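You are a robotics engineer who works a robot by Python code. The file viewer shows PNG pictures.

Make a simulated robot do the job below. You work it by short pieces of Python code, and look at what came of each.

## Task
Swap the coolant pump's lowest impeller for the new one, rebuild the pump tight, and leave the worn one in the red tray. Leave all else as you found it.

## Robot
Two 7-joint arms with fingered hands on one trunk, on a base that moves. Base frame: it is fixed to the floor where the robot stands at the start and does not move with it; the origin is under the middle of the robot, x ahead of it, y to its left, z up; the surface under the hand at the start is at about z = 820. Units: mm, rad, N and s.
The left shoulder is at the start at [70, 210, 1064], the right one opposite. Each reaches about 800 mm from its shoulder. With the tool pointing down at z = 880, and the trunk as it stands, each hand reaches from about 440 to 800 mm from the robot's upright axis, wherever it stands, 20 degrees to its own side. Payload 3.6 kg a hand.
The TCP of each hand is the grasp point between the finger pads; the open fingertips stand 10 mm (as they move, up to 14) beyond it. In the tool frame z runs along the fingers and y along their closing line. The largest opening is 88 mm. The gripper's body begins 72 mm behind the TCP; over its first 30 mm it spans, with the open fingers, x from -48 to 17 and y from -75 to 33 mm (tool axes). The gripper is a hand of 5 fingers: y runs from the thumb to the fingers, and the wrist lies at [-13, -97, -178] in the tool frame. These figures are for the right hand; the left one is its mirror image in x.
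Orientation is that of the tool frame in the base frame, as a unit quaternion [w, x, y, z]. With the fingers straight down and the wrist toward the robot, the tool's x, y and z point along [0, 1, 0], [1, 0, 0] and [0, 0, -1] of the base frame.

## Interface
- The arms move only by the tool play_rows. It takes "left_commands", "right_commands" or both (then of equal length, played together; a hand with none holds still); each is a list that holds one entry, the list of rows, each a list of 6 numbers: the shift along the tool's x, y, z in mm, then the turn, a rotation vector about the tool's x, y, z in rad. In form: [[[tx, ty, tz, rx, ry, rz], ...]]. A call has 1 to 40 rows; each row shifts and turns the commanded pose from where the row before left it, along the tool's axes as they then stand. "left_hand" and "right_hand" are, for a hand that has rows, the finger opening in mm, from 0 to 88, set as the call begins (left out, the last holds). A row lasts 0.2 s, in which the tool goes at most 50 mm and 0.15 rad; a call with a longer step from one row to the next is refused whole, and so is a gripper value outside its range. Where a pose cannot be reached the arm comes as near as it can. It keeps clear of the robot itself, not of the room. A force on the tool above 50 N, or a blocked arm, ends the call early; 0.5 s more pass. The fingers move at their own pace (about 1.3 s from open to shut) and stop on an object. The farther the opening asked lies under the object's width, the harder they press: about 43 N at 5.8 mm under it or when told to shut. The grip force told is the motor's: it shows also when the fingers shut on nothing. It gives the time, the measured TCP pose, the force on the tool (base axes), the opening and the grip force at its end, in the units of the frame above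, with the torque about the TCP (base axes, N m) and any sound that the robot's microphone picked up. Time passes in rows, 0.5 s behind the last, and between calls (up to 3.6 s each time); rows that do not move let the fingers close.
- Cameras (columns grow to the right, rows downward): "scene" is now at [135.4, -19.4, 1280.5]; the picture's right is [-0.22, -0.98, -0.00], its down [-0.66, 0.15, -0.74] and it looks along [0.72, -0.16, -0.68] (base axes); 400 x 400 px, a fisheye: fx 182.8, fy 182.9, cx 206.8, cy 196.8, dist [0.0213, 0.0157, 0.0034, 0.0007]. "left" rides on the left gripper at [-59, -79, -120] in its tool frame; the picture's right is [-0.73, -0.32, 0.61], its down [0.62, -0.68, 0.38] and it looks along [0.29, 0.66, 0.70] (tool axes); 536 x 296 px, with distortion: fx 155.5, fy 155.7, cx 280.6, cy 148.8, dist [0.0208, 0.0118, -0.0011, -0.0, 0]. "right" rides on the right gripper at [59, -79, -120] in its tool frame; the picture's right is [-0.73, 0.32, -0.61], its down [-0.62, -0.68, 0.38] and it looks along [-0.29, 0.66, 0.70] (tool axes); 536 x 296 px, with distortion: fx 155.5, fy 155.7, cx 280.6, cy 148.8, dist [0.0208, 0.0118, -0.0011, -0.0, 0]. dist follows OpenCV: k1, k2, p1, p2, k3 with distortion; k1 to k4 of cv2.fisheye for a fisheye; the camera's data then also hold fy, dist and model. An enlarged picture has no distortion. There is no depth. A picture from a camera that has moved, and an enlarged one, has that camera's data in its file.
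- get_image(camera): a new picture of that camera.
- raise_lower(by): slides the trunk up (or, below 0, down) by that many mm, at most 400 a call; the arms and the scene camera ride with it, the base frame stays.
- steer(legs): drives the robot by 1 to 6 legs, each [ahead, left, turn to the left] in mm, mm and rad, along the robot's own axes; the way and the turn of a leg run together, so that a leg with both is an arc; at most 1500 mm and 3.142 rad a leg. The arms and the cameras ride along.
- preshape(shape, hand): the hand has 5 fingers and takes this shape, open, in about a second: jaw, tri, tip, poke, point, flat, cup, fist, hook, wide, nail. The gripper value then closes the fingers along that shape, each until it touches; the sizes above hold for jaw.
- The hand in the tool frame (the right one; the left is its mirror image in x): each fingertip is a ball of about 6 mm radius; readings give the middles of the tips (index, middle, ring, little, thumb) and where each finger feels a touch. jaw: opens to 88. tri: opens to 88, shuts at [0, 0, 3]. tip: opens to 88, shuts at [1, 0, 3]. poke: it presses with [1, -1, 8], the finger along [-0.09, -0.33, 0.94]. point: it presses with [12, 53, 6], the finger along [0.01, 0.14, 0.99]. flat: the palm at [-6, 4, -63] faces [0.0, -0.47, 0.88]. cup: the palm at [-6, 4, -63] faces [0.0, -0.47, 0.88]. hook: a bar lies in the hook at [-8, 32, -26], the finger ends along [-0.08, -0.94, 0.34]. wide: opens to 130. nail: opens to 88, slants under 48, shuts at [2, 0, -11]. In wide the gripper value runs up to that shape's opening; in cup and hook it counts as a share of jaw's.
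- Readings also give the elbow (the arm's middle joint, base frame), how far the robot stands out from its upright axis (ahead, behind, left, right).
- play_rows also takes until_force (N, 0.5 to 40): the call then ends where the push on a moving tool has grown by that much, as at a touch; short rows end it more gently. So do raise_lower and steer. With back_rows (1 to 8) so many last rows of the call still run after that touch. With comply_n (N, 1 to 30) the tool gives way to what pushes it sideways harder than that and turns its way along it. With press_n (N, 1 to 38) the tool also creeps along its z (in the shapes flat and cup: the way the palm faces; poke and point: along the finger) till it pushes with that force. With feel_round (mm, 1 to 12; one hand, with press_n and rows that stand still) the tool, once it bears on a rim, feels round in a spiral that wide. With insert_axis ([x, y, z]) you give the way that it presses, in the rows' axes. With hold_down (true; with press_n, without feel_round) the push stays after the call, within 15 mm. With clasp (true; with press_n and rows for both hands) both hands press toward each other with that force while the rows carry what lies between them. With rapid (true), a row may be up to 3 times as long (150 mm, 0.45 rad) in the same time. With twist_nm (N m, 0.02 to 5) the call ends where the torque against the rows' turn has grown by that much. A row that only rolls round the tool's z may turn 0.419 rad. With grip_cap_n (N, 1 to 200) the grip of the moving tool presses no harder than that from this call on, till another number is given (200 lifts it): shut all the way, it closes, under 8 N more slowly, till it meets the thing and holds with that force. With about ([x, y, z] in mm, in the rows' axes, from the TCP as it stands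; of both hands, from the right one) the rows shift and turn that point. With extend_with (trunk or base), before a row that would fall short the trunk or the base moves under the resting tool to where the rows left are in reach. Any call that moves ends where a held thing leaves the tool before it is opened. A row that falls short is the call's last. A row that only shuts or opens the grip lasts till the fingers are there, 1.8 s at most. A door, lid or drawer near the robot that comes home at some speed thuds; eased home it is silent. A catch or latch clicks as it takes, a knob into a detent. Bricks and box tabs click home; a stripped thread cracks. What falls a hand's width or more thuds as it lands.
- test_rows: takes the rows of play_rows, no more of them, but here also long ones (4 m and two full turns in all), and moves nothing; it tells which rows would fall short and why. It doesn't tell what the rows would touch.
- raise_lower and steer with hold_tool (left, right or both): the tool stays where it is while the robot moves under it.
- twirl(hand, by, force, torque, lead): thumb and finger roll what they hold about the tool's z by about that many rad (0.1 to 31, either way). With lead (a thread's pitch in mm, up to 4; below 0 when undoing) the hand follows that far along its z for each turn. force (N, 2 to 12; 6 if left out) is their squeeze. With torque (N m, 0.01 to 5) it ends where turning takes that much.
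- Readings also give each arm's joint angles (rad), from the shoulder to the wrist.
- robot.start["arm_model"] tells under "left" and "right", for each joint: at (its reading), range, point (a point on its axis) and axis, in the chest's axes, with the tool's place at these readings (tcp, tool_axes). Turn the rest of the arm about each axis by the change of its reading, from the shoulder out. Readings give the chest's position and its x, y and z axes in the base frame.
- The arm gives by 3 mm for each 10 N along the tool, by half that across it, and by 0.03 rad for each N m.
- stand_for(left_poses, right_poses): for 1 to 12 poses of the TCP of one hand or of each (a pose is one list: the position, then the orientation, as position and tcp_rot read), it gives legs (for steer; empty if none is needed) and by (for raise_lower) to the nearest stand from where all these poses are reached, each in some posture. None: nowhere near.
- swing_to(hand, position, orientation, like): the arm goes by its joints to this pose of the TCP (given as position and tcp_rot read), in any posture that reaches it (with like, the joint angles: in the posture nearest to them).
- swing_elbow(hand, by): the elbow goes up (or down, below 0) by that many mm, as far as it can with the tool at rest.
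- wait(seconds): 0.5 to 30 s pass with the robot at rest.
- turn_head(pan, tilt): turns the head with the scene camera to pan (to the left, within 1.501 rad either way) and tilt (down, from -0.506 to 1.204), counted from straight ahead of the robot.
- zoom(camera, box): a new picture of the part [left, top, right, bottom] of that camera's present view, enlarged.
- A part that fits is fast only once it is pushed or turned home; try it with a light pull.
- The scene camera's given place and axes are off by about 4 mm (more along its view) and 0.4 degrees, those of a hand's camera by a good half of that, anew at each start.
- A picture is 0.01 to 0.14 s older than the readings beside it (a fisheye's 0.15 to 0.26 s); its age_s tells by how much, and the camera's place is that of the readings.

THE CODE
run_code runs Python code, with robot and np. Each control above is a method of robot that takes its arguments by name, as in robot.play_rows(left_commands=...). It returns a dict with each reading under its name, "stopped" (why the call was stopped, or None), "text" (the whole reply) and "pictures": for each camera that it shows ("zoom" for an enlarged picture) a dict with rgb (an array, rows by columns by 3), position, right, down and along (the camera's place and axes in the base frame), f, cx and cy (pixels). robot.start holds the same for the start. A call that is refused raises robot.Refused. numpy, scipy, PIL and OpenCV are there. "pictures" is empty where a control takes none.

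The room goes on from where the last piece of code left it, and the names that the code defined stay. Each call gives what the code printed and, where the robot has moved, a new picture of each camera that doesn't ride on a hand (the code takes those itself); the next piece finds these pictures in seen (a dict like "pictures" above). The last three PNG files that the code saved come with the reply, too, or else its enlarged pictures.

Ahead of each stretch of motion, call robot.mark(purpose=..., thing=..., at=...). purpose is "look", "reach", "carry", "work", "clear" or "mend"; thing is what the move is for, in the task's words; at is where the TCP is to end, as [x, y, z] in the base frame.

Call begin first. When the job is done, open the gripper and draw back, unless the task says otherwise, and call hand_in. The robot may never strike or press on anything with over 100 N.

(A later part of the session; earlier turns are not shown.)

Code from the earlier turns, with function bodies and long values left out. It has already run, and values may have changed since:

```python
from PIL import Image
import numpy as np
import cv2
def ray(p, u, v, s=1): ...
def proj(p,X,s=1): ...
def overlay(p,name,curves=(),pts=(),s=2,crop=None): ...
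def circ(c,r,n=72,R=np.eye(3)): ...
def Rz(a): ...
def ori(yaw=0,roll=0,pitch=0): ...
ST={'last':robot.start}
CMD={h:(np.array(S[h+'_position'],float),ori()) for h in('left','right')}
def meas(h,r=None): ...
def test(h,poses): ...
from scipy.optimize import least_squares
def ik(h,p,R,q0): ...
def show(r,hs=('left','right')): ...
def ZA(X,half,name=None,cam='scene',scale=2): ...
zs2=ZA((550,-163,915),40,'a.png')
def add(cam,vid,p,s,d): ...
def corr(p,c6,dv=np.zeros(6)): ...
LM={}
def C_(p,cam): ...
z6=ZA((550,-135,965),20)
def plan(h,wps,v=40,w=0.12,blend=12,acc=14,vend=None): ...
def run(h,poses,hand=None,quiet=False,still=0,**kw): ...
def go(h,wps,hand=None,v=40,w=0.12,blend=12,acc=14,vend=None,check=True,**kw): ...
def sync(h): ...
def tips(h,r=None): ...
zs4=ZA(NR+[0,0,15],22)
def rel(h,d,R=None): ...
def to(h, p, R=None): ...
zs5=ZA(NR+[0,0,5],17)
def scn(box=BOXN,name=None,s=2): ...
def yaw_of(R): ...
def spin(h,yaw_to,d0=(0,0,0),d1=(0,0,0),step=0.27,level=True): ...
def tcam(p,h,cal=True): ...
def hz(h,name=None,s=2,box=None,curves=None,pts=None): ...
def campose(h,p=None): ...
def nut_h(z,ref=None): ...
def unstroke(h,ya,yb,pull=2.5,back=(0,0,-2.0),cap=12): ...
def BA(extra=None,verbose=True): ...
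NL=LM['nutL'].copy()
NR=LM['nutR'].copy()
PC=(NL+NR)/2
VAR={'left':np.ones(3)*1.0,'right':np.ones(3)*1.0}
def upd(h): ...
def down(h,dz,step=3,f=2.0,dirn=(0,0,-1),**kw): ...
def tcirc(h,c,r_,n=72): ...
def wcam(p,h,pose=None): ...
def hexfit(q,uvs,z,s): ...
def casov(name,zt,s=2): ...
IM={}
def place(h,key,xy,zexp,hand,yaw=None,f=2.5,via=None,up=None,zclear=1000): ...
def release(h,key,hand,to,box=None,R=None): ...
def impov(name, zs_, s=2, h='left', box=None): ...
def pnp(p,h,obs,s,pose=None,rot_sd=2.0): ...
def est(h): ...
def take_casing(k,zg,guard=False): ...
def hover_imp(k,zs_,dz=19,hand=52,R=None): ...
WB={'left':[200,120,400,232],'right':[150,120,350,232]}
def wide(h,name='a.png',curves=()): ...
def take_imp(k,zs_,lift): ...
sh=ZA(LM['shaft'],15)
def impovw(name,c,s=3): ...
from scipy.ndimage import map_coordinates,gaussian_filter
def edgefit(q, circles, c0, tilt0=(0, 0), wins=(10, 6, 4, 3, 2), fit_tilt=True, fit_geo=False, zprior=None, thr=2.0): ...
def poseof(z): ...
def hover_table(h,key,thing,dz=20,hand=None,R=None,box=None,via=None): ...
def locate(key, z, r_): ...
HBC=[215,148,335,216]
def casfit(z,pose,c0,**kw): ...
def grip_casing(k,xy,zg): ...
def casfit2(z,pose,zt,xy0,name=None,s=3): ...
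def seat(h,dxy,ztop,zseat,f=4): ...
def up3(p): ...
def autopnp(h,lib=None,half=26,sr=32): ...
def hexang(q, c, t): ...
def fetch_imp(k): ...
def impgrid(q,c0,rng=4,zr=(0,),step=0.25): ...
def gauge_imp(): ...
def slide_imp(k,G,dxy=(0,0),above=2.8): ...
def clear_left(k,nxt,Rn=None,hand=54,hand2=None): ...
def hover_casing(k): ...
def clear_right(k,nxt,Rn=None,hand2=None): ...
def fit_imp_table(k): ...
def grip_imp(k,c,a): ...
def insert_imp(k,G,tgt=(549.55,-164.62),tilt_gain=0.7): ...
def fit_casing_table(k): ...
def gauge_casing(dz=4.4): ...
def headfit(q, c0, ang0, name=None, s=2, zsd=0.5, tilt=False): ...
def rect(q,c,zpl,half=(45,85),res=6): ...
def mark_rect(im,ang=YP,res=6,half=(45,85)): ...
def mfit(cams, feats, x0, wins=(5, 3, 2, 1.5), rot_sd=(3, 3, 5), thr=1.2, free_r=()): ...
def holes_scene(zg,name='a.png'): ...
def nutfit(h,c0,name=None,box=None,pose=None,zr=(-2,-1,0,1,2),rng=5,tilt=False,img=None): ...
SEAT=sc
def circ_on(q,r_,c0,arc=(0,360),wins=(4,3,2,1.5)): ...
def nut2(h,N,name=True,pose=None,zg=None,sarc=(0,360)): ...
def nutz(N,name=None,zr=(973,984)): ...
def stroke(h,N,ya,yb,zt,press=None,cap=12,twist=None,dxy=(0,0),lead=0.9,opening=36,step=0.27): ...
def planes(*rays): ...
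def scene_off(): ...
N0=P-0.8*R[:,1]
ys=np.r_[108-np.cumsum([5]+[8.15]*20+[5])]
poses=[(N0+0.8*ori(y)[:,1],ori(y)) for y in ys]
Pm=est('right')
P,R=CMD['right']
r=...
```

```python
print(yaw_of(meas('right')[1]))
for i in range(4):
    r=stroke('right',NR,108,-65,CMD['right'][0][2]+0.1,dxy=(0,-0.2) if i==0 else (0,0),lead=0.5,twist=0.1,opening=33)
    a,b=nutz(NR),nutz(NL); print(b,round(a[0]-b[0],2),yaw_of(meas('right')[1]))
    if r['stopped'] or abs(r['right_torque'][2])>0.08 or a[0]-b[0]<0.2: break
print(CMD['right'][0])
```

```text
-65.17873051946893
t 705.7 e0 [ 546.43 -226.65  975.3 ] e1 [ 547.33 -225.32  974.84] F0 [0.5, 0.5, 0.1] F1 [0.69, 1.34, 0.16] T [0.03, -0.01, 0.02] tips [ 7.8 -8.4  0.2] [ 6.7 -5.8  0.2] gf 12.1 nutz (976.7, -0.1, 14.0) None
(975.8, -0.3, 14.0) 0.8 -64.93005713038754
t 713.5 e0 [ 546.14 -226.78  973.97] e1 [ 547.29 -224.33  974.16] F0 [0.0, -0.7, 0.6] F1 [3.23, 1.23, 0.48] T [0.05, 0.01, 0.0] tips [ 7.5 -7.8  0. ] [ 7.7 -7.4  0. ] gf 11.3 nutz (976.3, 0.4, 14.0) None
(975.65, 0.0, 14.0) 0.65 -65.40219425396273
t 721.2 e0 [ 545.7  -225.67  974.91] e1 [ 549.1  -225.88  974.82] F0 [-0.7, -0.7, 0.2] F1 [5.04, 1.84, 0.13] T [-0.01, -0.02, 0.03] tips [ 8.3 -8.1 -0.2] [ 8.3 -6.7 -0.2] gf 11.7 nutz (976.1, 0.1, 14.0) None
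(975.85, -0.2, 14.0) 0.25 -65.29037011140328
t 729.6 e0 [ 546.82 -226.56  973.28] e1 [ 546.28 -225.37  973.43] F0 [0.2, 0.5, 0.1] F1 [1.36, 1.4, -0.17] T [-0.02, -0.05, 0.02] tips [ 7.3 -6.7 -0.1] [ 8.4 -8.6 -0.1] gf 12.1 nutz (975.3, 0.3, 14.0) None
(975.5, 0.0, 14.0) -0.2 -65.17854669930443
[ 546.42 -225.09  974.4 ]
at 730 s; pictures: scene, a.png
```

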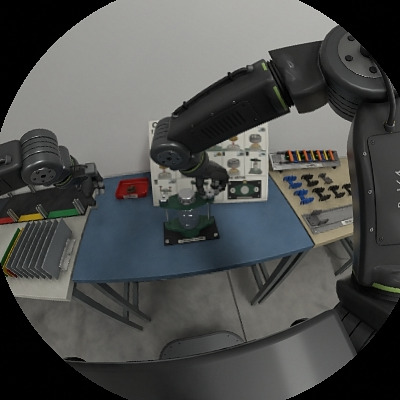

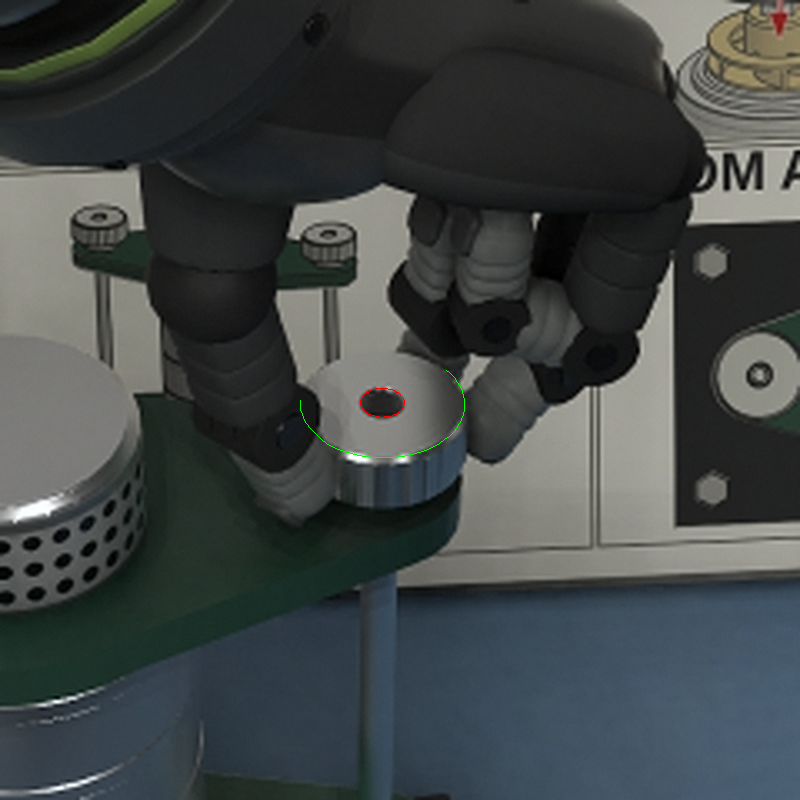

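```python
r=stroke('right',NR,108,-65,974.8,dxy=(0.3,0.3),lead=0.4,twist=0.2,opening=33,cap=25,step=0.2)
a,b=nutz(NR),nutz(NL); print(a,b,round(a[0]-b[0],2),yaw_of(meas('right')[1]),r['right_torque'],r['right_touch'])
print([l for l in r['text'].split('\n') if 'sound' in l.lower() or 'hear' in l.lower() or 'stopped' in l])
```

```text
t 738.8 stopped: stopped in row 15 (right hand): the torque grew by the amount asked; the commanded pose is now the measured one
right [ 547.4 -224.7  971.1] dev [0. 0. 0.] rot [0. 0. 0.] F [4.4, 1.3, 0.1] T [0.02, -0.02, 0.11] w 15.5 gf 24.9
  | right_fingertips: [[5.5, 13.4, 3.5], [-4.6, 15.1, 2.9], [-20.8, -4.5, -55.1], [-30.5, -4.1, -60.3], [5.1, -16.4, 2.9]]
  | right_touch: [[5.2, 12.2, 2.9], [-5.3, 12.4, 4.0], -, -, [4.6, -13.1, 2.8]]
  | right joints allow a turn about the tool's z of: [0.698, -3.142]
  | stopped in row 15 (right hand): the torque grew by the amount asked; the commanded pose is now the measured one
t 738.8 e0 [ 546.29 -225.74  974.6 ] e1 [ 548.63 -225.08  973.68] F0 [1.6, -0.9, 0.6] F1 None T [0.02, -0.02, 0.11] tips [ 8.8 -5.1 -0.1] [ 5.5 -4.6  5.1] gf 24.9 nutz (974.65, -0.4, 13.6) stopped in row 15 (right hand): the torque grew by the amount asked; the commanded pose is now the measured one
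(974.65, -0.4, 13.6) (975.7, -0.8, 14.0) -1.05 -48.05663442793817 [0.02, -0.02, 0.11] [[5.2, 12.2, 2.9], [-5.3, 12.4, 4.0], None, None, [4.6, -13.1, 2.8]]
['stopped in row 15 (right hand): the torque grew by the amount asked; the commanded pose is now the measured one']
at 739 s; pictures: scene, a.png
```

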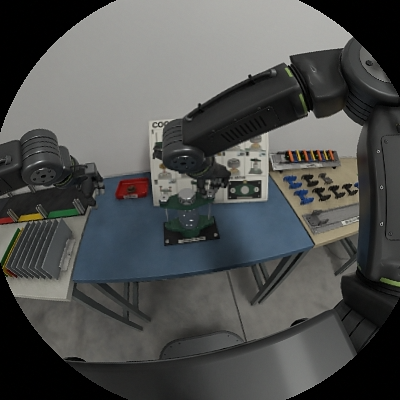

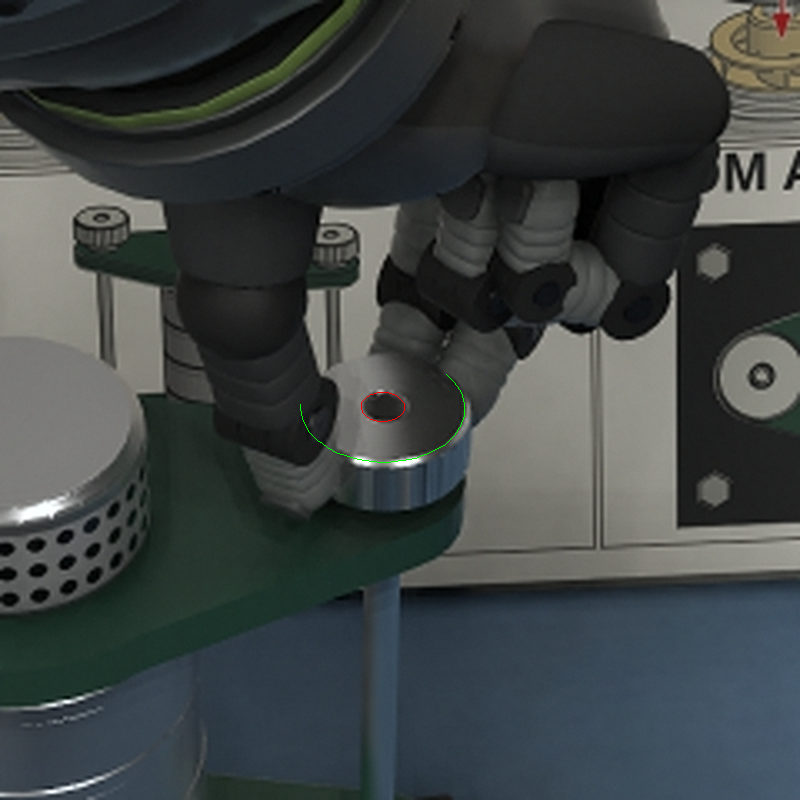

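```python
sc=ZA((PC[0],PC[1],930),36); A=np.asarray(SEAT['rgb']); B=np.asarray(sc['rgb'])
# align on the fixed lower flange and base
g=lambda a:cv2.cvtColor(a.astype(np.uint8),cv2.COLOR_RGB2GRAY).astype(np.float32)
def shift(A,B,box,sr=14):
    l,t,r_,b=box; T=cv2.resize(g(A)[t:b,l:r_],None,fx=4,fy=4,interpolation=cv2.INTER_CUBIC); Bp=cv2.copyMakeBorder(g(B),sr,sr,sr,sr,cv2.BORDER_REPLICATE)
    S_=cv2.resize(Bp[t:b+2*sr,l:r_+2*sr],None,fx=4,fy=4,interpolation=cv2.INTER_CUBIC); m=cv2.matchTemplate(S_,T,cv2.TM_CCOEFF_NORMED); _,mx,_,loc=cv2.minMaxLoc(m); return np.array(loc)/4-sr,round(mx,2)
for nm,box in dict(label=(145,345,300,392),flangeR=(290,230,345,290),flangeL=(90,265,140,322),plateL=(40,180,110,205),plateMid=(150,192,240,215),plateR=(270,160,330,190),strainer=(160,135,230,185)).items(): print(nm,shift(A,B,box))
Image.fromarray(np.concatenate([A[60:260],B[60:260]],0).astype(np.uint8)).resize((1400,1400),Image.LANCZOS).save('a.png')
z=ZA((NL[0],NL[1],960),28,'b.png',cam='left',scale=2)
```

```text
label (array([-2.25,  0.75]), 0.98)
flangeR (array([-2.  ,  0.75]), 0.91)
flangeL (array([-2.  ,  0.75]), 0.97)
plateL (array([-1.,  0.]), 0.53)
plateMid (array([-0.75,  0.  ]), 0.79)
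plateR (array([-1.25, -0.25]), 0.67)
strainer (array([ 0.  , -0.25]), 0.97)
at 739 s; pictures: a.png, b.png
```

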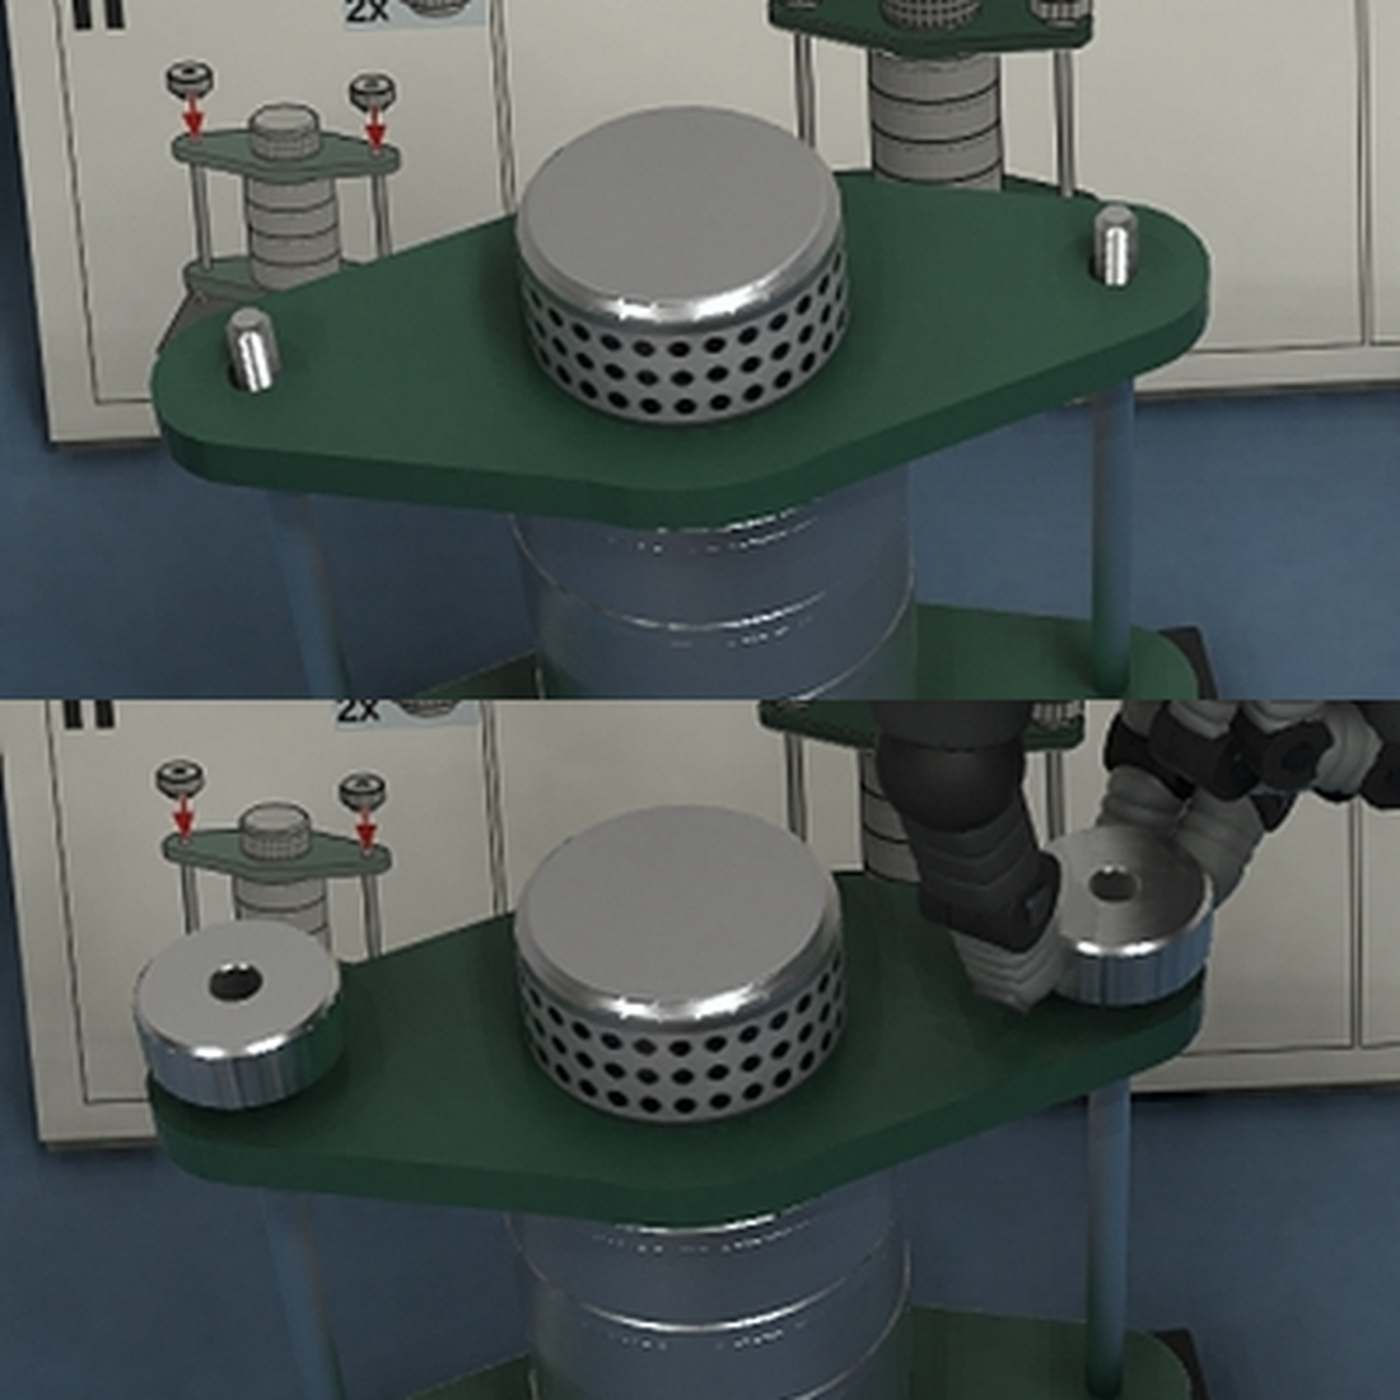

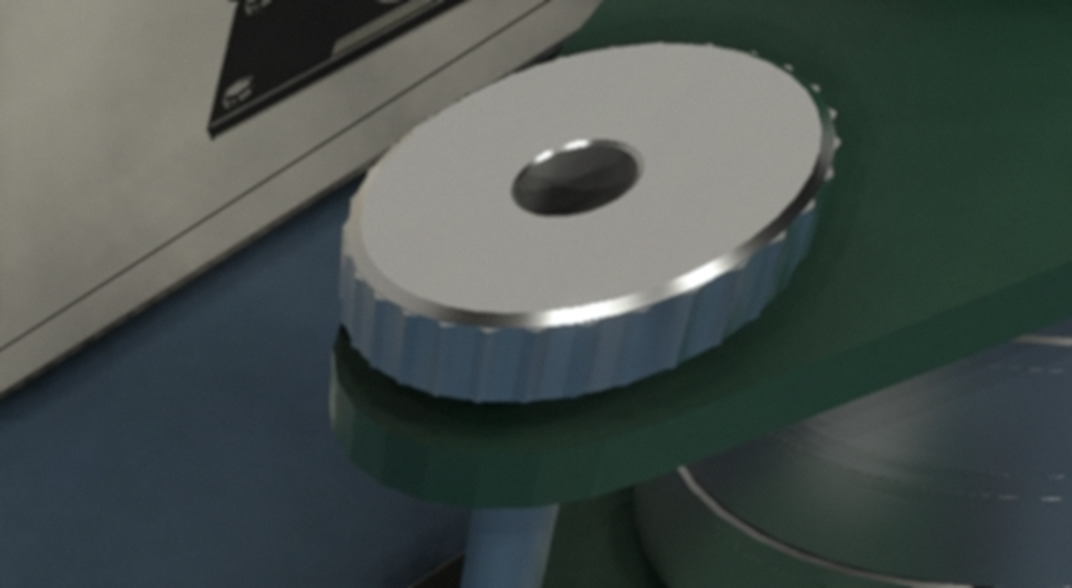

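```python
n0=hz('right',None,box=[245,158,307,202]); y0=yaw_of(meas('right')[1])
P,R=CMD['right']
poses=[(P,R)]+[(P,Rz(-3*(i+1))@R) for i in range(9)]
r=run('right',poses,hand=0,grip_cap_n=40,twist_nm=0.16)
CMD['right']=(P,ori(yaw_of(meas('right')[1])))
n1=hz('right',None,box=[245,158,307,202]); print(y0,yaw_of(meas('right')[1]),nutz(NR),nutz(NL))
Image.fromarray(np.concatenate([np.asarray(n0['rgb']),np.asarray(n1['rgb'])],0).astype(np.uint8)).resize((1072,1176),Image.LANCZOS).save('a.png')
```

```text
t 742.3 stopped: None
right [ 551.4 -222.9  971.9] dev [ 4.68  1.89 -2.5 ] rot [ 0.3 -0.3  0.5] F [13.3, 5.2, -0.5] T [-0.08, -0.04, 0.26] w 10.8 gf 39.9
  | right_fingertips: [[9.3, 10.7, 2.8], [-6.0, 17.3, 4.1], [-20.8, -4.5, -55.1], [-30.5, -4.1, -60.3], [-3.2, -14.8, 2.0]]
  | right_touch: [[5.5, 9.0, 2.2], [-6.0, 15.0, 4.0], -, -, [-3.2, -12.3, 2.4]]
  | right joints allow a turn about the tool's z of: [0.175, -3.491]
-48.05663442793817 -74.59810245995591 (974.6, 0.2, 14.0) (975.65, -0.5, 14.0)
at 742 s; pictures: scene, a.png
```

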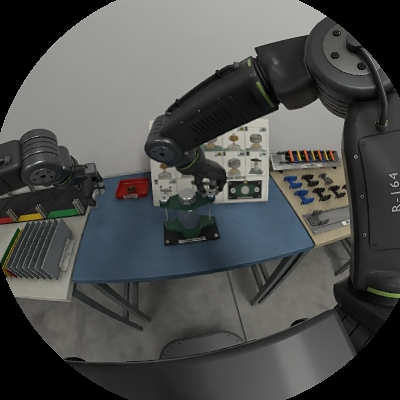

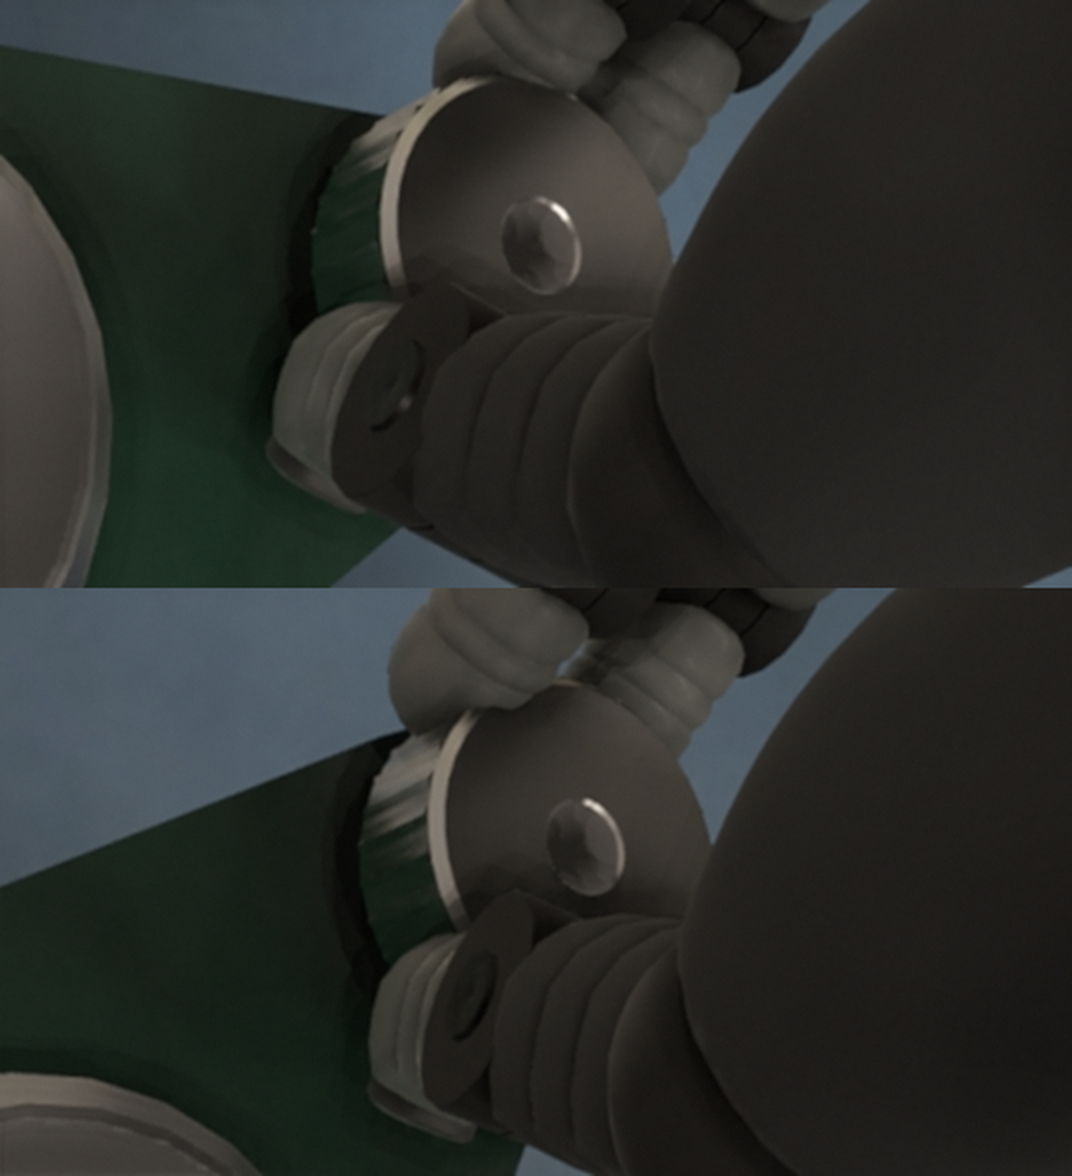

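```python
robot.mark(purpose="clear",thing="right thumb nut",at=[520,-390,1015])
r=run('right',[],hand=36,still=2,quiet=True); print(r['right_force'],est('right'))
P,R=CMD['right']
r=go('right',[((P[0],P[1],1005),R),((P[0],-260,1015),ori(-60)),((520,-390,1015),ori(10))],blend=12,w=0.14,quiet=True); upd('right')
robot.mark(purpose="reach",thing="left thumb nut",at=[NL[0],NL[1],975.5])
r=go('left',[((551,-60,1015),ori(50)),((552.5,-103.8,1008),ori(62)),((552.5,-103.8,992),None)],hand=36,blend=12,quiet=True); print(upd('left'),CMD['left'][0])
w=hz('left',None,box=WB['left']); pose=(CMD['left'][0],meas('left')[1])
c,ql=nutfit('left',[NL[0],NL[1],975.5],img=w,pose=pose,zr=(0,),rng=3); print(c)
overlay(ql,'a.png',[circ([*NL[:2],975.5],12.8),circ([*NL[:2],975.5],3.4),circ([549.3,-164.5,982],19.9)],[LM['boltBL']],s=3)
sc=ZA((NL[0],NL[1],982),12); T_=np.array(ST['last']['left_fingertips'])[[0,1,4]]@pose[1].T+pose[0]
overlay(C_(sc,'scene'),'b.png',[circ([*NL[:2],975.5],12.8)],T_,s=2); print(nutz(NL),nutz(NR))
```

```text
[-0.2, 0.1, -1.1] [ 551.82 -221.94  974.21]
[ 0.89 -1.22 -0.88] [ 552.72 -104.1   991.64]
[ 551.96 -101.81  975.5 ]
(975.7, -0.4, 14.0) (974.7, -0.3, 14.0)
at 753 s; pictures: scene, a.png, b.png
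```

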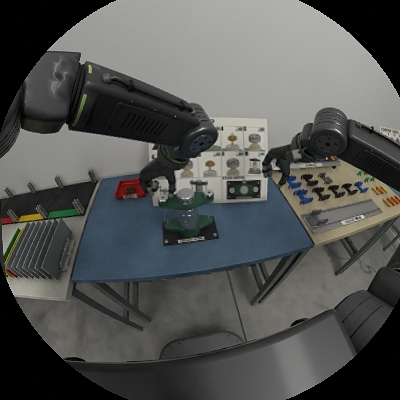

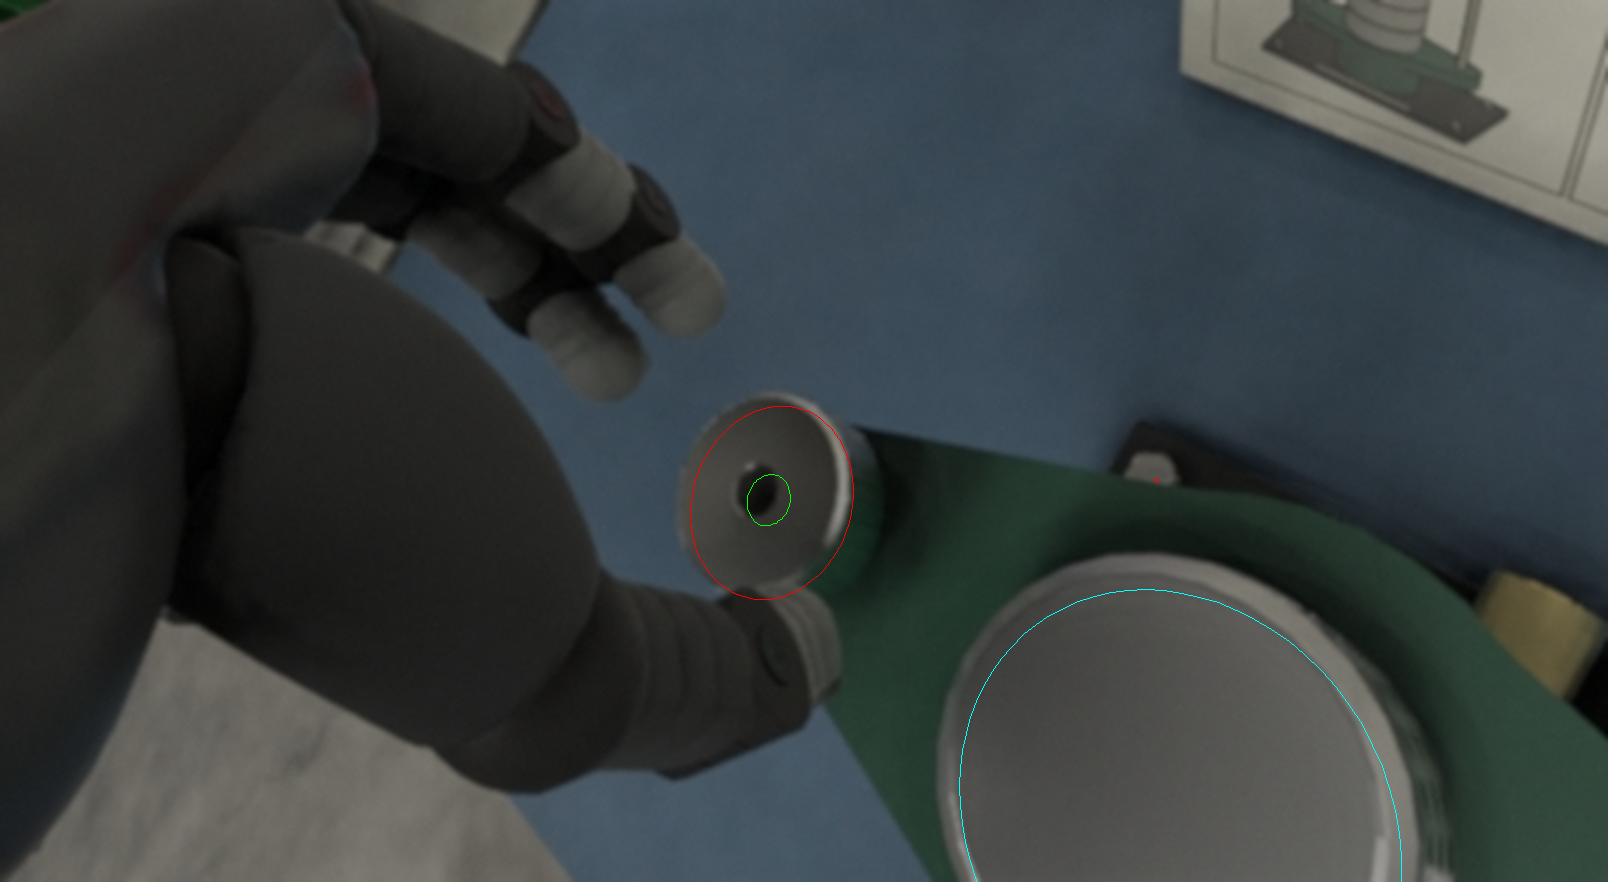

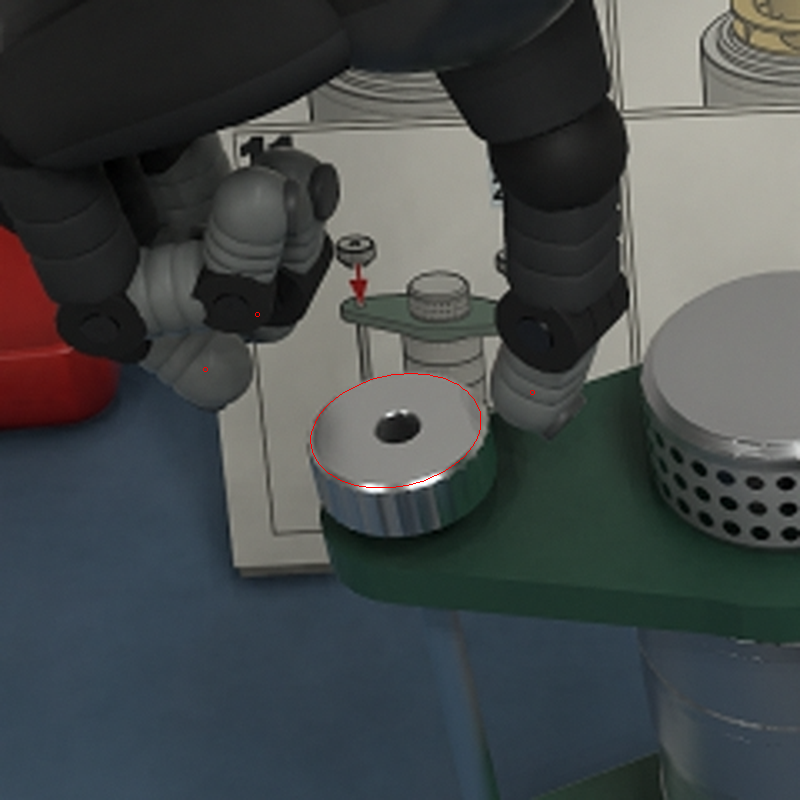

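```python
P,R=CMD['left']
r=go('left',[((P[0]-0.4,P[1]+1.1,975.6),None)],v=8,acc=5,quiet=True); print(est('left'))
robot.mark(purpose="work",thing="left thumb nut",at=[NL[0],NL[1],973.5])
r=run('left',[],hand=0,still=1,grip_cap_n=16,quiet=True); print(r['left_force'],r['left_fingertips'],r['left_touch'])
P,R=CMD['left']
r=run('left',spin('left',-108,d0=(0,0,-0.5)),still=2,twist_nm=0.15)
print(est('left'),nutz(NL,'a.png'),nutz(NR),yaw_of(meas('left')[1]))
```

```text
[ 552.1  -104.13  974.5 ]
[1.8, 1.7, 0.6] [[-7.7, 14.6, 4.2], [7.8, 14.2, 3.4], [21.5, -5.5, -50.9], [30.2, -6.8, -56.8], [-0.4, -17.2, 2.6]] [[-6.5, 11.6, 4.0], [6.1, 11.2, 3.5], None, None, [-0.4, -13.0, 1.9]]
t 757.8 stopped: stopped in row 8 (left hand): the torque grew by the amount asked; the commanded pose is now the measured one
left [ 551.8 -104.5  973.6] dev [0. 0. 0.] rot [0. 0. 0.] F [1.0, 2.0, -1.0] T [0.02, -0.06, 0.17] w 18.1 gf 16.0
  | left_fingertips: [[-7.7, 14.6, 4.2], [8.6, 13.9, 2.6], [22.1, -3.9, -55.3], [30.7, -3.7, -58.8], [-1.2, -16.7, 1.0]]
  | left_touch: [[-7.2, 11.6, 3.6], [6.3, 12.5, 4.8], -, -, [-1.3, -13.0, 2.5]]
  | left joints allow a turn about the tool's z of: [1.92, -1.745]
  | stopped in row 8 (left hand): the torque grew by the amount asked; the commanded pose is now the measured one
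[ 552.71 -104.25  975.45] (975.25, -0.3, 14.0) (974.35, -0.4, 14.0) -25.06645295621451
at 758 s; pictures: scene, a.png
```

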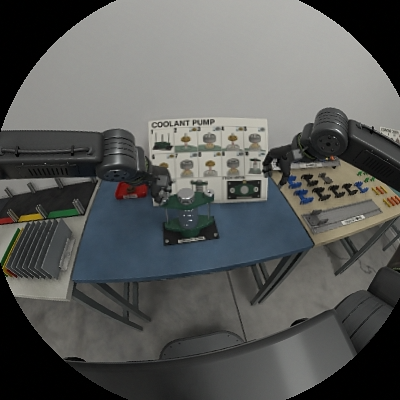

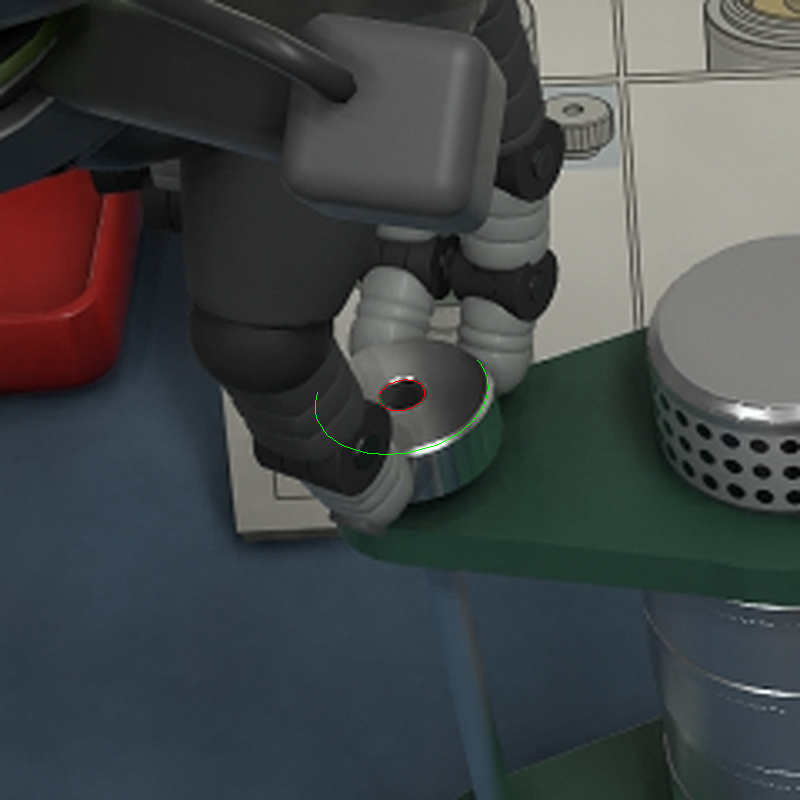

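```python
L=[]
for k,v in list(globals().items()):
    if isinstance(v,dict) and 'rgb' in v and 'position' in v:
        P_=np.array(v['position']); uv=proj(v,np.array([549.5,-164.6,965.])); H,W=np.asarray(v['rgb']).shape[:2]
        if H==400 and 0<uv[0]<W and 0<uv[1]<H: L.append((k,np.round(P_).astype(int).tolist(),round(float(v['f']))))
print(L); print(type(IM), list(IM.keys()) if isinstance(IM,dict) else len(IM))
```

```text
[('ps', [135, -19, 1280], 183), ('ps2', [204, -138, 1280], 183), ('zs2', [204, -138, 1280], 866), ('z6', [204, -138, 1280], 1492), ('zs4', [205, -137, 1281], 1492), ('zs5', [205, -138, 1283], 1492), ('n2', [206, -137, 1287], 1492), ('n3', [205, -138, 1286], 1492), ('n4', [204, -138, 1288], 1492), ('n5', [204, -139, 1281], 1492), ('so', [205, -138, 1283], 231), ('sh', [205, -138, 1283], 1492), ('qs', [203, -140, 1285], 1492), ('Cs', [203, -139, 1285], 827), ('Cs0', [202, -141, 1287], 1182), ('SEAT', [204, -138, 1284], 972), ('Cq', [202, -140, 1287], 972), ('Cs2', [203, -139, 1285], 1492)]
<class 'dict'> ['c4a', 'c4b', 'c4c', 'c4d', 'i4h', 'i4a', 'i4b', 'i4c', 'i4d', 'c3h', 'c3a', 'c3b', 'c3d', 'i3a', 'i3b', 'i3d', 'c2h', 'c2a', 'c2b', 'c2d', 'i2a', 'i2b', 'i2d', 'c1a', 'c1b', 'c1d', 'i1b', 'nh', 'na', 'nb', 'nc']
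at 758 s; pictures: none, as the robot has not moved
```

```python
def reproj(p,ref,X0,size=(700,500),scale=4.2,cal=True):
    # view of picture p as seen on the plane through X0 square to the sight line
    q=C_(p,'scene') if cal else p; o=np.array([204.,-138,1283]); a=(X0-o)/np.linalg.norm(X0-o); rt=np.cross(a,[0,0,1]); rt/=np.linalg.norm(rt); dn=np.cross(a,rt)
    U,V=np.meshgrid((np.arange(size[0])-size[0]/2)/scale,(np.arange(size[1])-size[1]/2)/scale); uv=proj(q,X0+U[...,None]*rt+V[...,None]*dn)
    return cv2.remap(np.asarray(p['rgb'],np.float32),uv[...,0].astype(np.float32),uv[...,1].astype(np.float32),cv2.INTER_CUBIC)
X0=np.array([549.5,-164.6,925.]); now=ZA((PC[0],PC[1],925),40)
ims=[reproj(p_,None,X0,(760,760)) for p_ in (zs2,SEAT,now)]
Image.fromarray(np.clip(np.concatenate(ims,1),0,255).astype(np.uint8)).save('a.png')
Image.fromarray(np.clip(np.concatenate([np.asarray(p_['rgb']) for p_ in (z6,zs4,zs5,sh)],1),0,255).astype(np.uint8)).save('b.png')
```

```text
at 758 s; pictures: b.png
```

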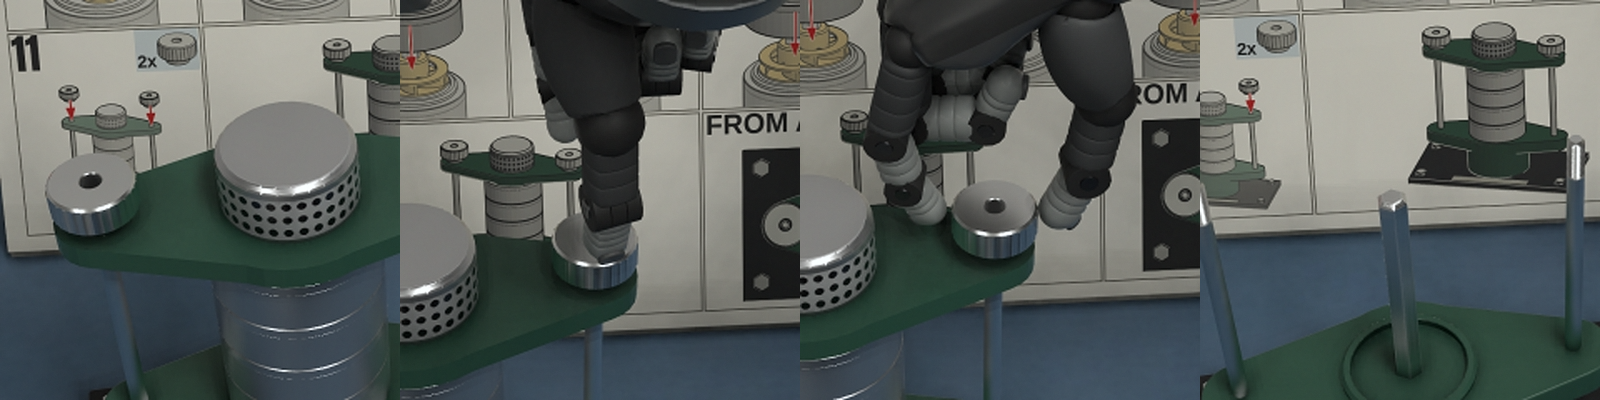

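```python
Image.fromarray(np.clip(np.concatenate([ims[0],ims[2]],1),0,255).astype(np.uint8)).save('a.png')
```

```text
at 758 s; pictures: a.png
```

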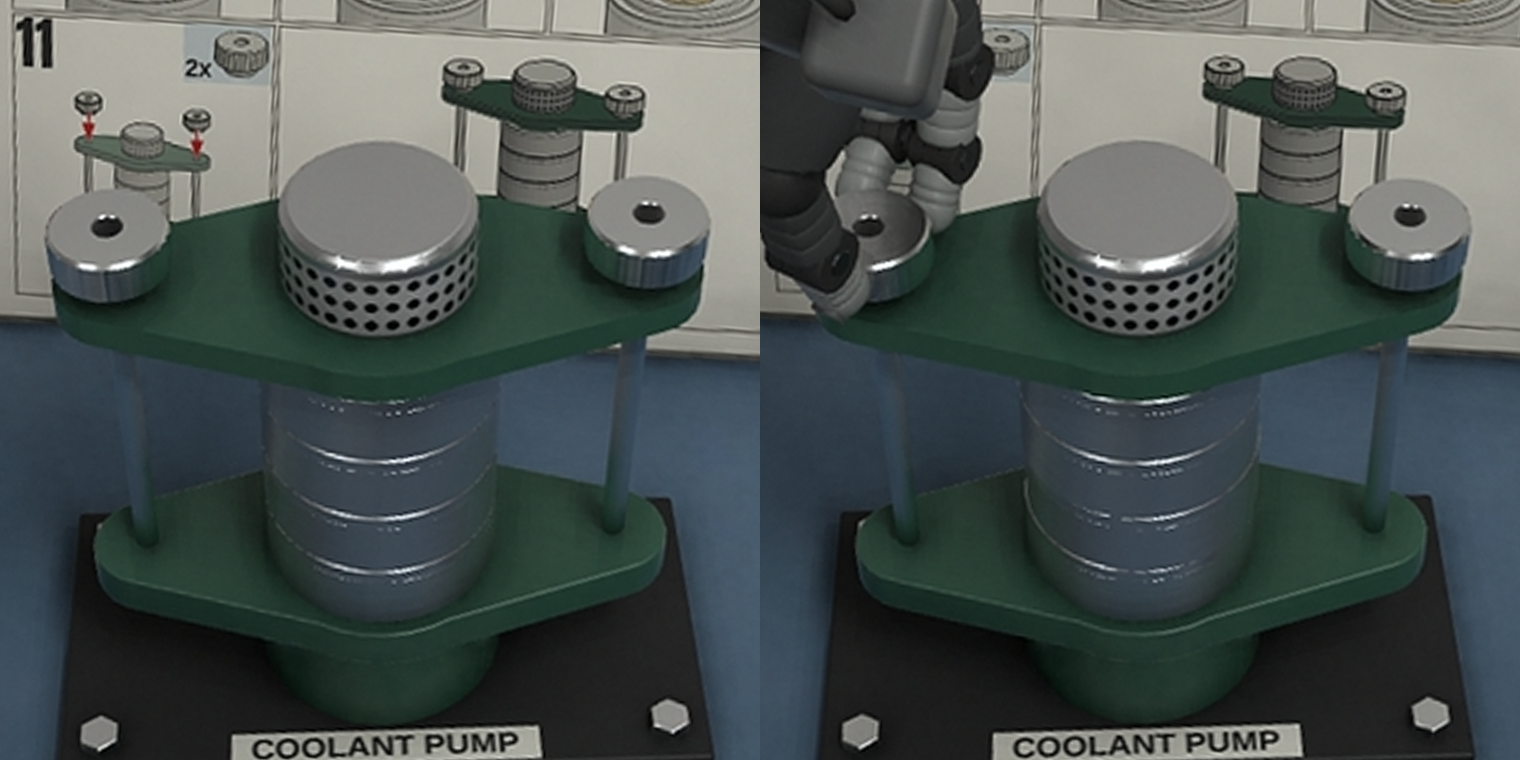

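```python
def cmp(A,B):
    out={}
    for nm,box in dict(flangeL=(92,520,170,615),flangeR=(590,490,672,590),flangeMid=(320,610,450,665),label=(228,722,545,758),nutLhole=(88,210,128,242),nutRhole=(628,198,670,228),nutR=(590,215,712,275),plateL=(120,335,250,380),plateMid=(310,365,470,398),plateR=(520,315,690,375),strainer=(290,235,470,335),strTop=(285,138,440,190)).items():
        s_,m=shift(np.clip(A,0,255),np.clip(B,0,255),box,sr=8); out[nm]=(s_,m)
    ref=np.mean([out[k][0] for k in('flangeL','flangeR','flangeMid')],0)
    for k,(s_,m) in out.items(): print('%-10s right %5.2f  up %5.2f  (%.2f)'%(k,(s_[0]-ref[0])/4.2,-(s_[1]-ref[1])/4.2/0.72,m))
print('now vs untouched'); cmp(ims[0],ims[2])
print('seated, no nuts vs untouched'); cmp(ims[0],ims[1])
def nutz_img(p_,N):
    Cs=C_(p_,'scene'); im=gaussian_filter(np.asarray(Cs['rgb'],float),(0.6,0.6,0)); gy,gx=np.gradient(im,axis=(0,1)); G=np.sqrt((gx**2+gy**2).sum(-1))
    t=np.linspace(0,2*np.pi,60,endpoint=False); base=np.stack([3.45*np.cos(t),3.45*np.sin(t),0*t],1)
    D=np.array([[0,b,c] for b in np.arange(-2,2.01,0.1) for c in np.arange(972,980,0.05)])
    uv=proj(Cs,(np.array([N[0],N[1],0])+D)[:,None]+base[None]); s_=np.minimum(map_coordinates(G,[uv[...,1],uv[...,0]],order=1,mode='nearest'),45).mean(1); return np.round(D[s_.argmax()][1:],2)
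for nm,p_ in(('orig',zs2),('now',now)): print(nm,nutz_img(p_,NL),nutz_img(p_,NR))
```

```text
now vs untouched
flangeL    right  0.02  up  0.14  (0.98)
flangeR    right -0.04  up -0.03  (0.98)
flangeMid  right  0.02  up -0.11  (0.96)
label      right  0.02  up  0.06  (0.99)
nutLhole   right  0.32  up -0.52  (0.83)
nutRhole   right  0.02  up -1.35  (0.99)
nutR       right  0.02  up -1.35  (0.94)
plateL     right  1.21  up -0.19  (0.92)
plateMid   right  0.38  up  0.22  (0.61)
plateR     right  0.26  up  0.06  (0.96)
strainer   right -0.34  up -0.28  (0.99)
strTop     right -0.34  up -0.28  (0.99)
seated, no nuts vs untouched
flangeL    right -0.06  up  0.39  (0.56)
flangeR    right  0.12  up -0.11  (0.98)
flangeMid  right -0.06  up -0.28  (0.94)
label      right  0.00  up -0.19  (0.99)
nutLhole   right -0.30  up  2.37  (0.41)
nutRhole   right  1.85  up  0.96  (0.17)
nutR       right  1.85  up  2.37  (0.29)
plateL     right  0.30  up -1.60  (0.97)
plateMid   right -0.71  up -1.18  (0.83)
plateR     right  0.65  up -0.03  (0.91)
strainer   right -0.71  up -1.35  (0.99)
strTop     right -0.77  up -1.10  (0.99)
orig [ -0.4 975.2] [ -0.2 975.1]
now [ -0.1 975.6] [ -0.6  974.75]
at 758 s; pictures: none, as the robot has not moved
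```

```python
def patch(q,X,half=9,scale=5,normal=None):
    o=np.array([204.,-138,1283]); a=(X-o)/np.linalg.norm(X-o); rt=np.cross(a,[0,0,1]); rt/=np.linalg.norm(rt); dn=np.cross(a,rt)
    n=int(half*scale); U,V=np.meshgrid(np.arange(-n,n+1)/scale,np.arange(-n,n+1)/scale); uv=proj(q,X+U[...,None]*rt+V[...,None]*dn)
    return cv2.remap(g(np.asarray(q['rgb'])),uv[...,0].astype(np.float32),uv[...,1].astype(np.float32),cv2.INTER_CUBIC),rt,dn
def disp(qa,qb,X,half=8,scale=8):
    A,rt,dn=patch(qa,X,half,scale); B,_,_=patch(qb,X,half+2.5,scale); m=cv2.matchTemplate(B,A,cv2.TM_CCOEFF_NORMED); _,mx,_,loc=cv2.minMaxLoc(m)
    return (np.array(loc)-(m.shape[0]-1)/2)/scale,mx,rt,dn
def onboard(q,u,v):
    o,d=ray(q,u,v); e=np.array([614-681,-461+51,0.]); e/=np.linalg.norm(e); h=np.cross([0,0,1.],e); h*=np.sign(h[0]); up=np.cos(0.2)*np.array([0,0,1.])+np.sin(0.2)*h; n=np.cross(e,up)
    return o+d*((np.array([681,-51.3,828])-o)@n)/(d@n)
def compare(pa,pb,extra):
    qa,qb=C_(pa,'scene'),C_(pb,'scene')
    fix=[LM['boltFL'],LM['boltFR'],LM['labTL'],LM['labTR'],np.array([*NL[:2],869.]),np.array([*NR[:2],869.]),np.array([514.,-163,869])]+BF
    obs=[]
    for X in fix:
        uv=proj(qb,X)
        if not(12<uv[0]<388 and 12<uv[1]<388): continue
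        s_,m,rt,dn=disp(qa,qb,X)
        if m>0.9: obs.append((X,s_,rt,dn))
    o=qb['position']
    def model(x,X,rt,dn): d=x[:3]+np.cross(x[3:]/1000,X-o); return np.array([d@rt,d@dn])
    sol=least_squares(lambda x:np.r_[np.concatenate([(model(x,X,rt,dn)-s_)/0.1 for X,s_,rt,dn in obs]),x[:3]/1.0,x[3:]/3],np.zeros(6))
    print('n',len(obs),'rms',round(float(np.sqrt((sol.fun[:-6]**2).mean())*0.1),2),'x',np.round(sol.x,2))
    for nm,(X,h) in extra.items():
        s_,m,rt,dn=disp(qa,qb,X,h); e=s_-model(sol.x,X,rt,dn); print('  %-9s right %5.2f  up %5.2f (%.2f)'%(nm,e[0],e[1]/dn[2],m))
qa=C_(zs2,'scene'); o_=np.array([204.,-138,1283]); a_=(X0-o_)/np.linalg.norm(X0-o_); rt_=np.cross(a_,[0,0,1]); rt_/=np.linalg.norm(rt_); dn_=np.cross(a_,rt_)
BF=[onboard(qa,*proj(qa,X0+(u-380)/4.2*rt_+(v-380)/4.2*dn_)) for u,v in((463,72),(545,85),(624,100),(520,150))]; print(np.round(BF))
EX={'nutL':(np.array([*NL[:2],975.2]),4.5),'nutR':(np.array([*NR[:2],975.2]),9),'strTop':(np.array([530.,-164,981]),10),'strBase':(np.array([528.,-164,962]),8),'plateRend':(np.array([540.,-236,954]),6),'plateLend':(np.array([540.,-98,950]),6),'plateMid':(np.array([514.,-163,954]),12)}
compare(zs2,now,EX); compare(zs2,SEAT,{k:EX[k] for k in EX if 'nut' not in k})
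```

```text
[[ 676. -197.  918.]
 [ 671. -220.  915.]
 [ 667. -243.  912.]
 [ 668. -214.  895.]]
n 11 rms 0.05 x [-0.05 -0.4  -0.62  0.19 -1.22  0.1 ]
  nutL      right  0.17  up  0.09 (0.77)
  nutR      right  0.16  up -0.63 (0.92)
  strTop    right -0.40  up  0.41 (0.99)
  strBase   right -0.40  up  0.39 (0.99)
  plateRend right -0.31  up  0.68 (0.97)
  plateLend right -0.09  up  0.76 (0.98)
  plateMid  right -0.40  up -0.16 (0.70)
n 11 rms 0.06 x [-0.77 -0.21  0.05  0.08 -0.88  0.3 ]
  strTop    right -0.75  up -0.56 (0.99)
  strBase   right -0.75  up -0.57 (0.99)
  plateRend right -0.33  up  0.74 (0.94)
  plateLend right -0.40  up -0.91 (0.91)
  plateMid  right -0.13  up -0.56 (0.77)
at 758 s; pictures: none, as the robot has not moved
```

```python
P,R=CMD['left']; y0=yaw_of(meas('left')[1])
poses=[(P,R)]+[(P,Rz(-3.5*(i+1))@R) for i in range(20)]
r=run('left',poses,hand=0,grip_cap_n=26,twist_nm=0.11)
print(y0,yaw_of(meas('left')[1]),est('left'))
now=ZA((PC[0],PC[1],925),40); compare(zs2,now,EX); print(nutz(NL,'a.png'),nutz(NR))
```

```text
t 763.2 stopped: stopped in row 17 (left hand): the torque grew by the amount asked; the commanded pose is now the measured one
left [ 549.6 -106.8  972.2] dev [0. 0. 0.] rot [0. 0. 0.] F [-2.0, -1.3, -0.5] T [0.03, -0.02, 0.27] w 18.9 gf 26.0
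  | left_fingertips: [[-2.4, 13.1, 2.3], [6.5, 13.9, 2.8], [22.1, -3.9, -55.3], [30.7, -3.7, -58.8], [-0.2, -17.5, 1.9]]
  | left_touch: [[-1.0, 12.7, 2.9], [4.7, 12.3, 4.7], -, -, [1.3, -15.6, 2.7]]
  | left joints allow a turn about the tool's z of: [0.873, -2.618]
  | stopped in row 17 (left hand): the torque grew by the amount asked; the commanded pose is now the measured one
-25.06645295621451 -77.93997040101193 [ 550.66 -106.49  973.56]
n 11 rms 0.08 x [ 0.47  0.82 -0.43 -0.7  -0.43 -0.68]
  nutL      right  0.18  up -0.11 (0.87)
  nutR      right  0.25  up -0.66 (0.99)
  strTop    right -0.31  up  0.44 (0.99)
  strBase   right -0.45  up  0.42 (0.99)
  plateRend right -0.37  up  0.33 (0.98)
  plateLend right -0.09  up  0.70 (0.96)
  plateMid  right -0.20  up -0.32 (0.71)
(975.4, 0.2, 14.0) (974.6, 0.3, 14.0)
at 763 s; pictures: scene, a.png
```

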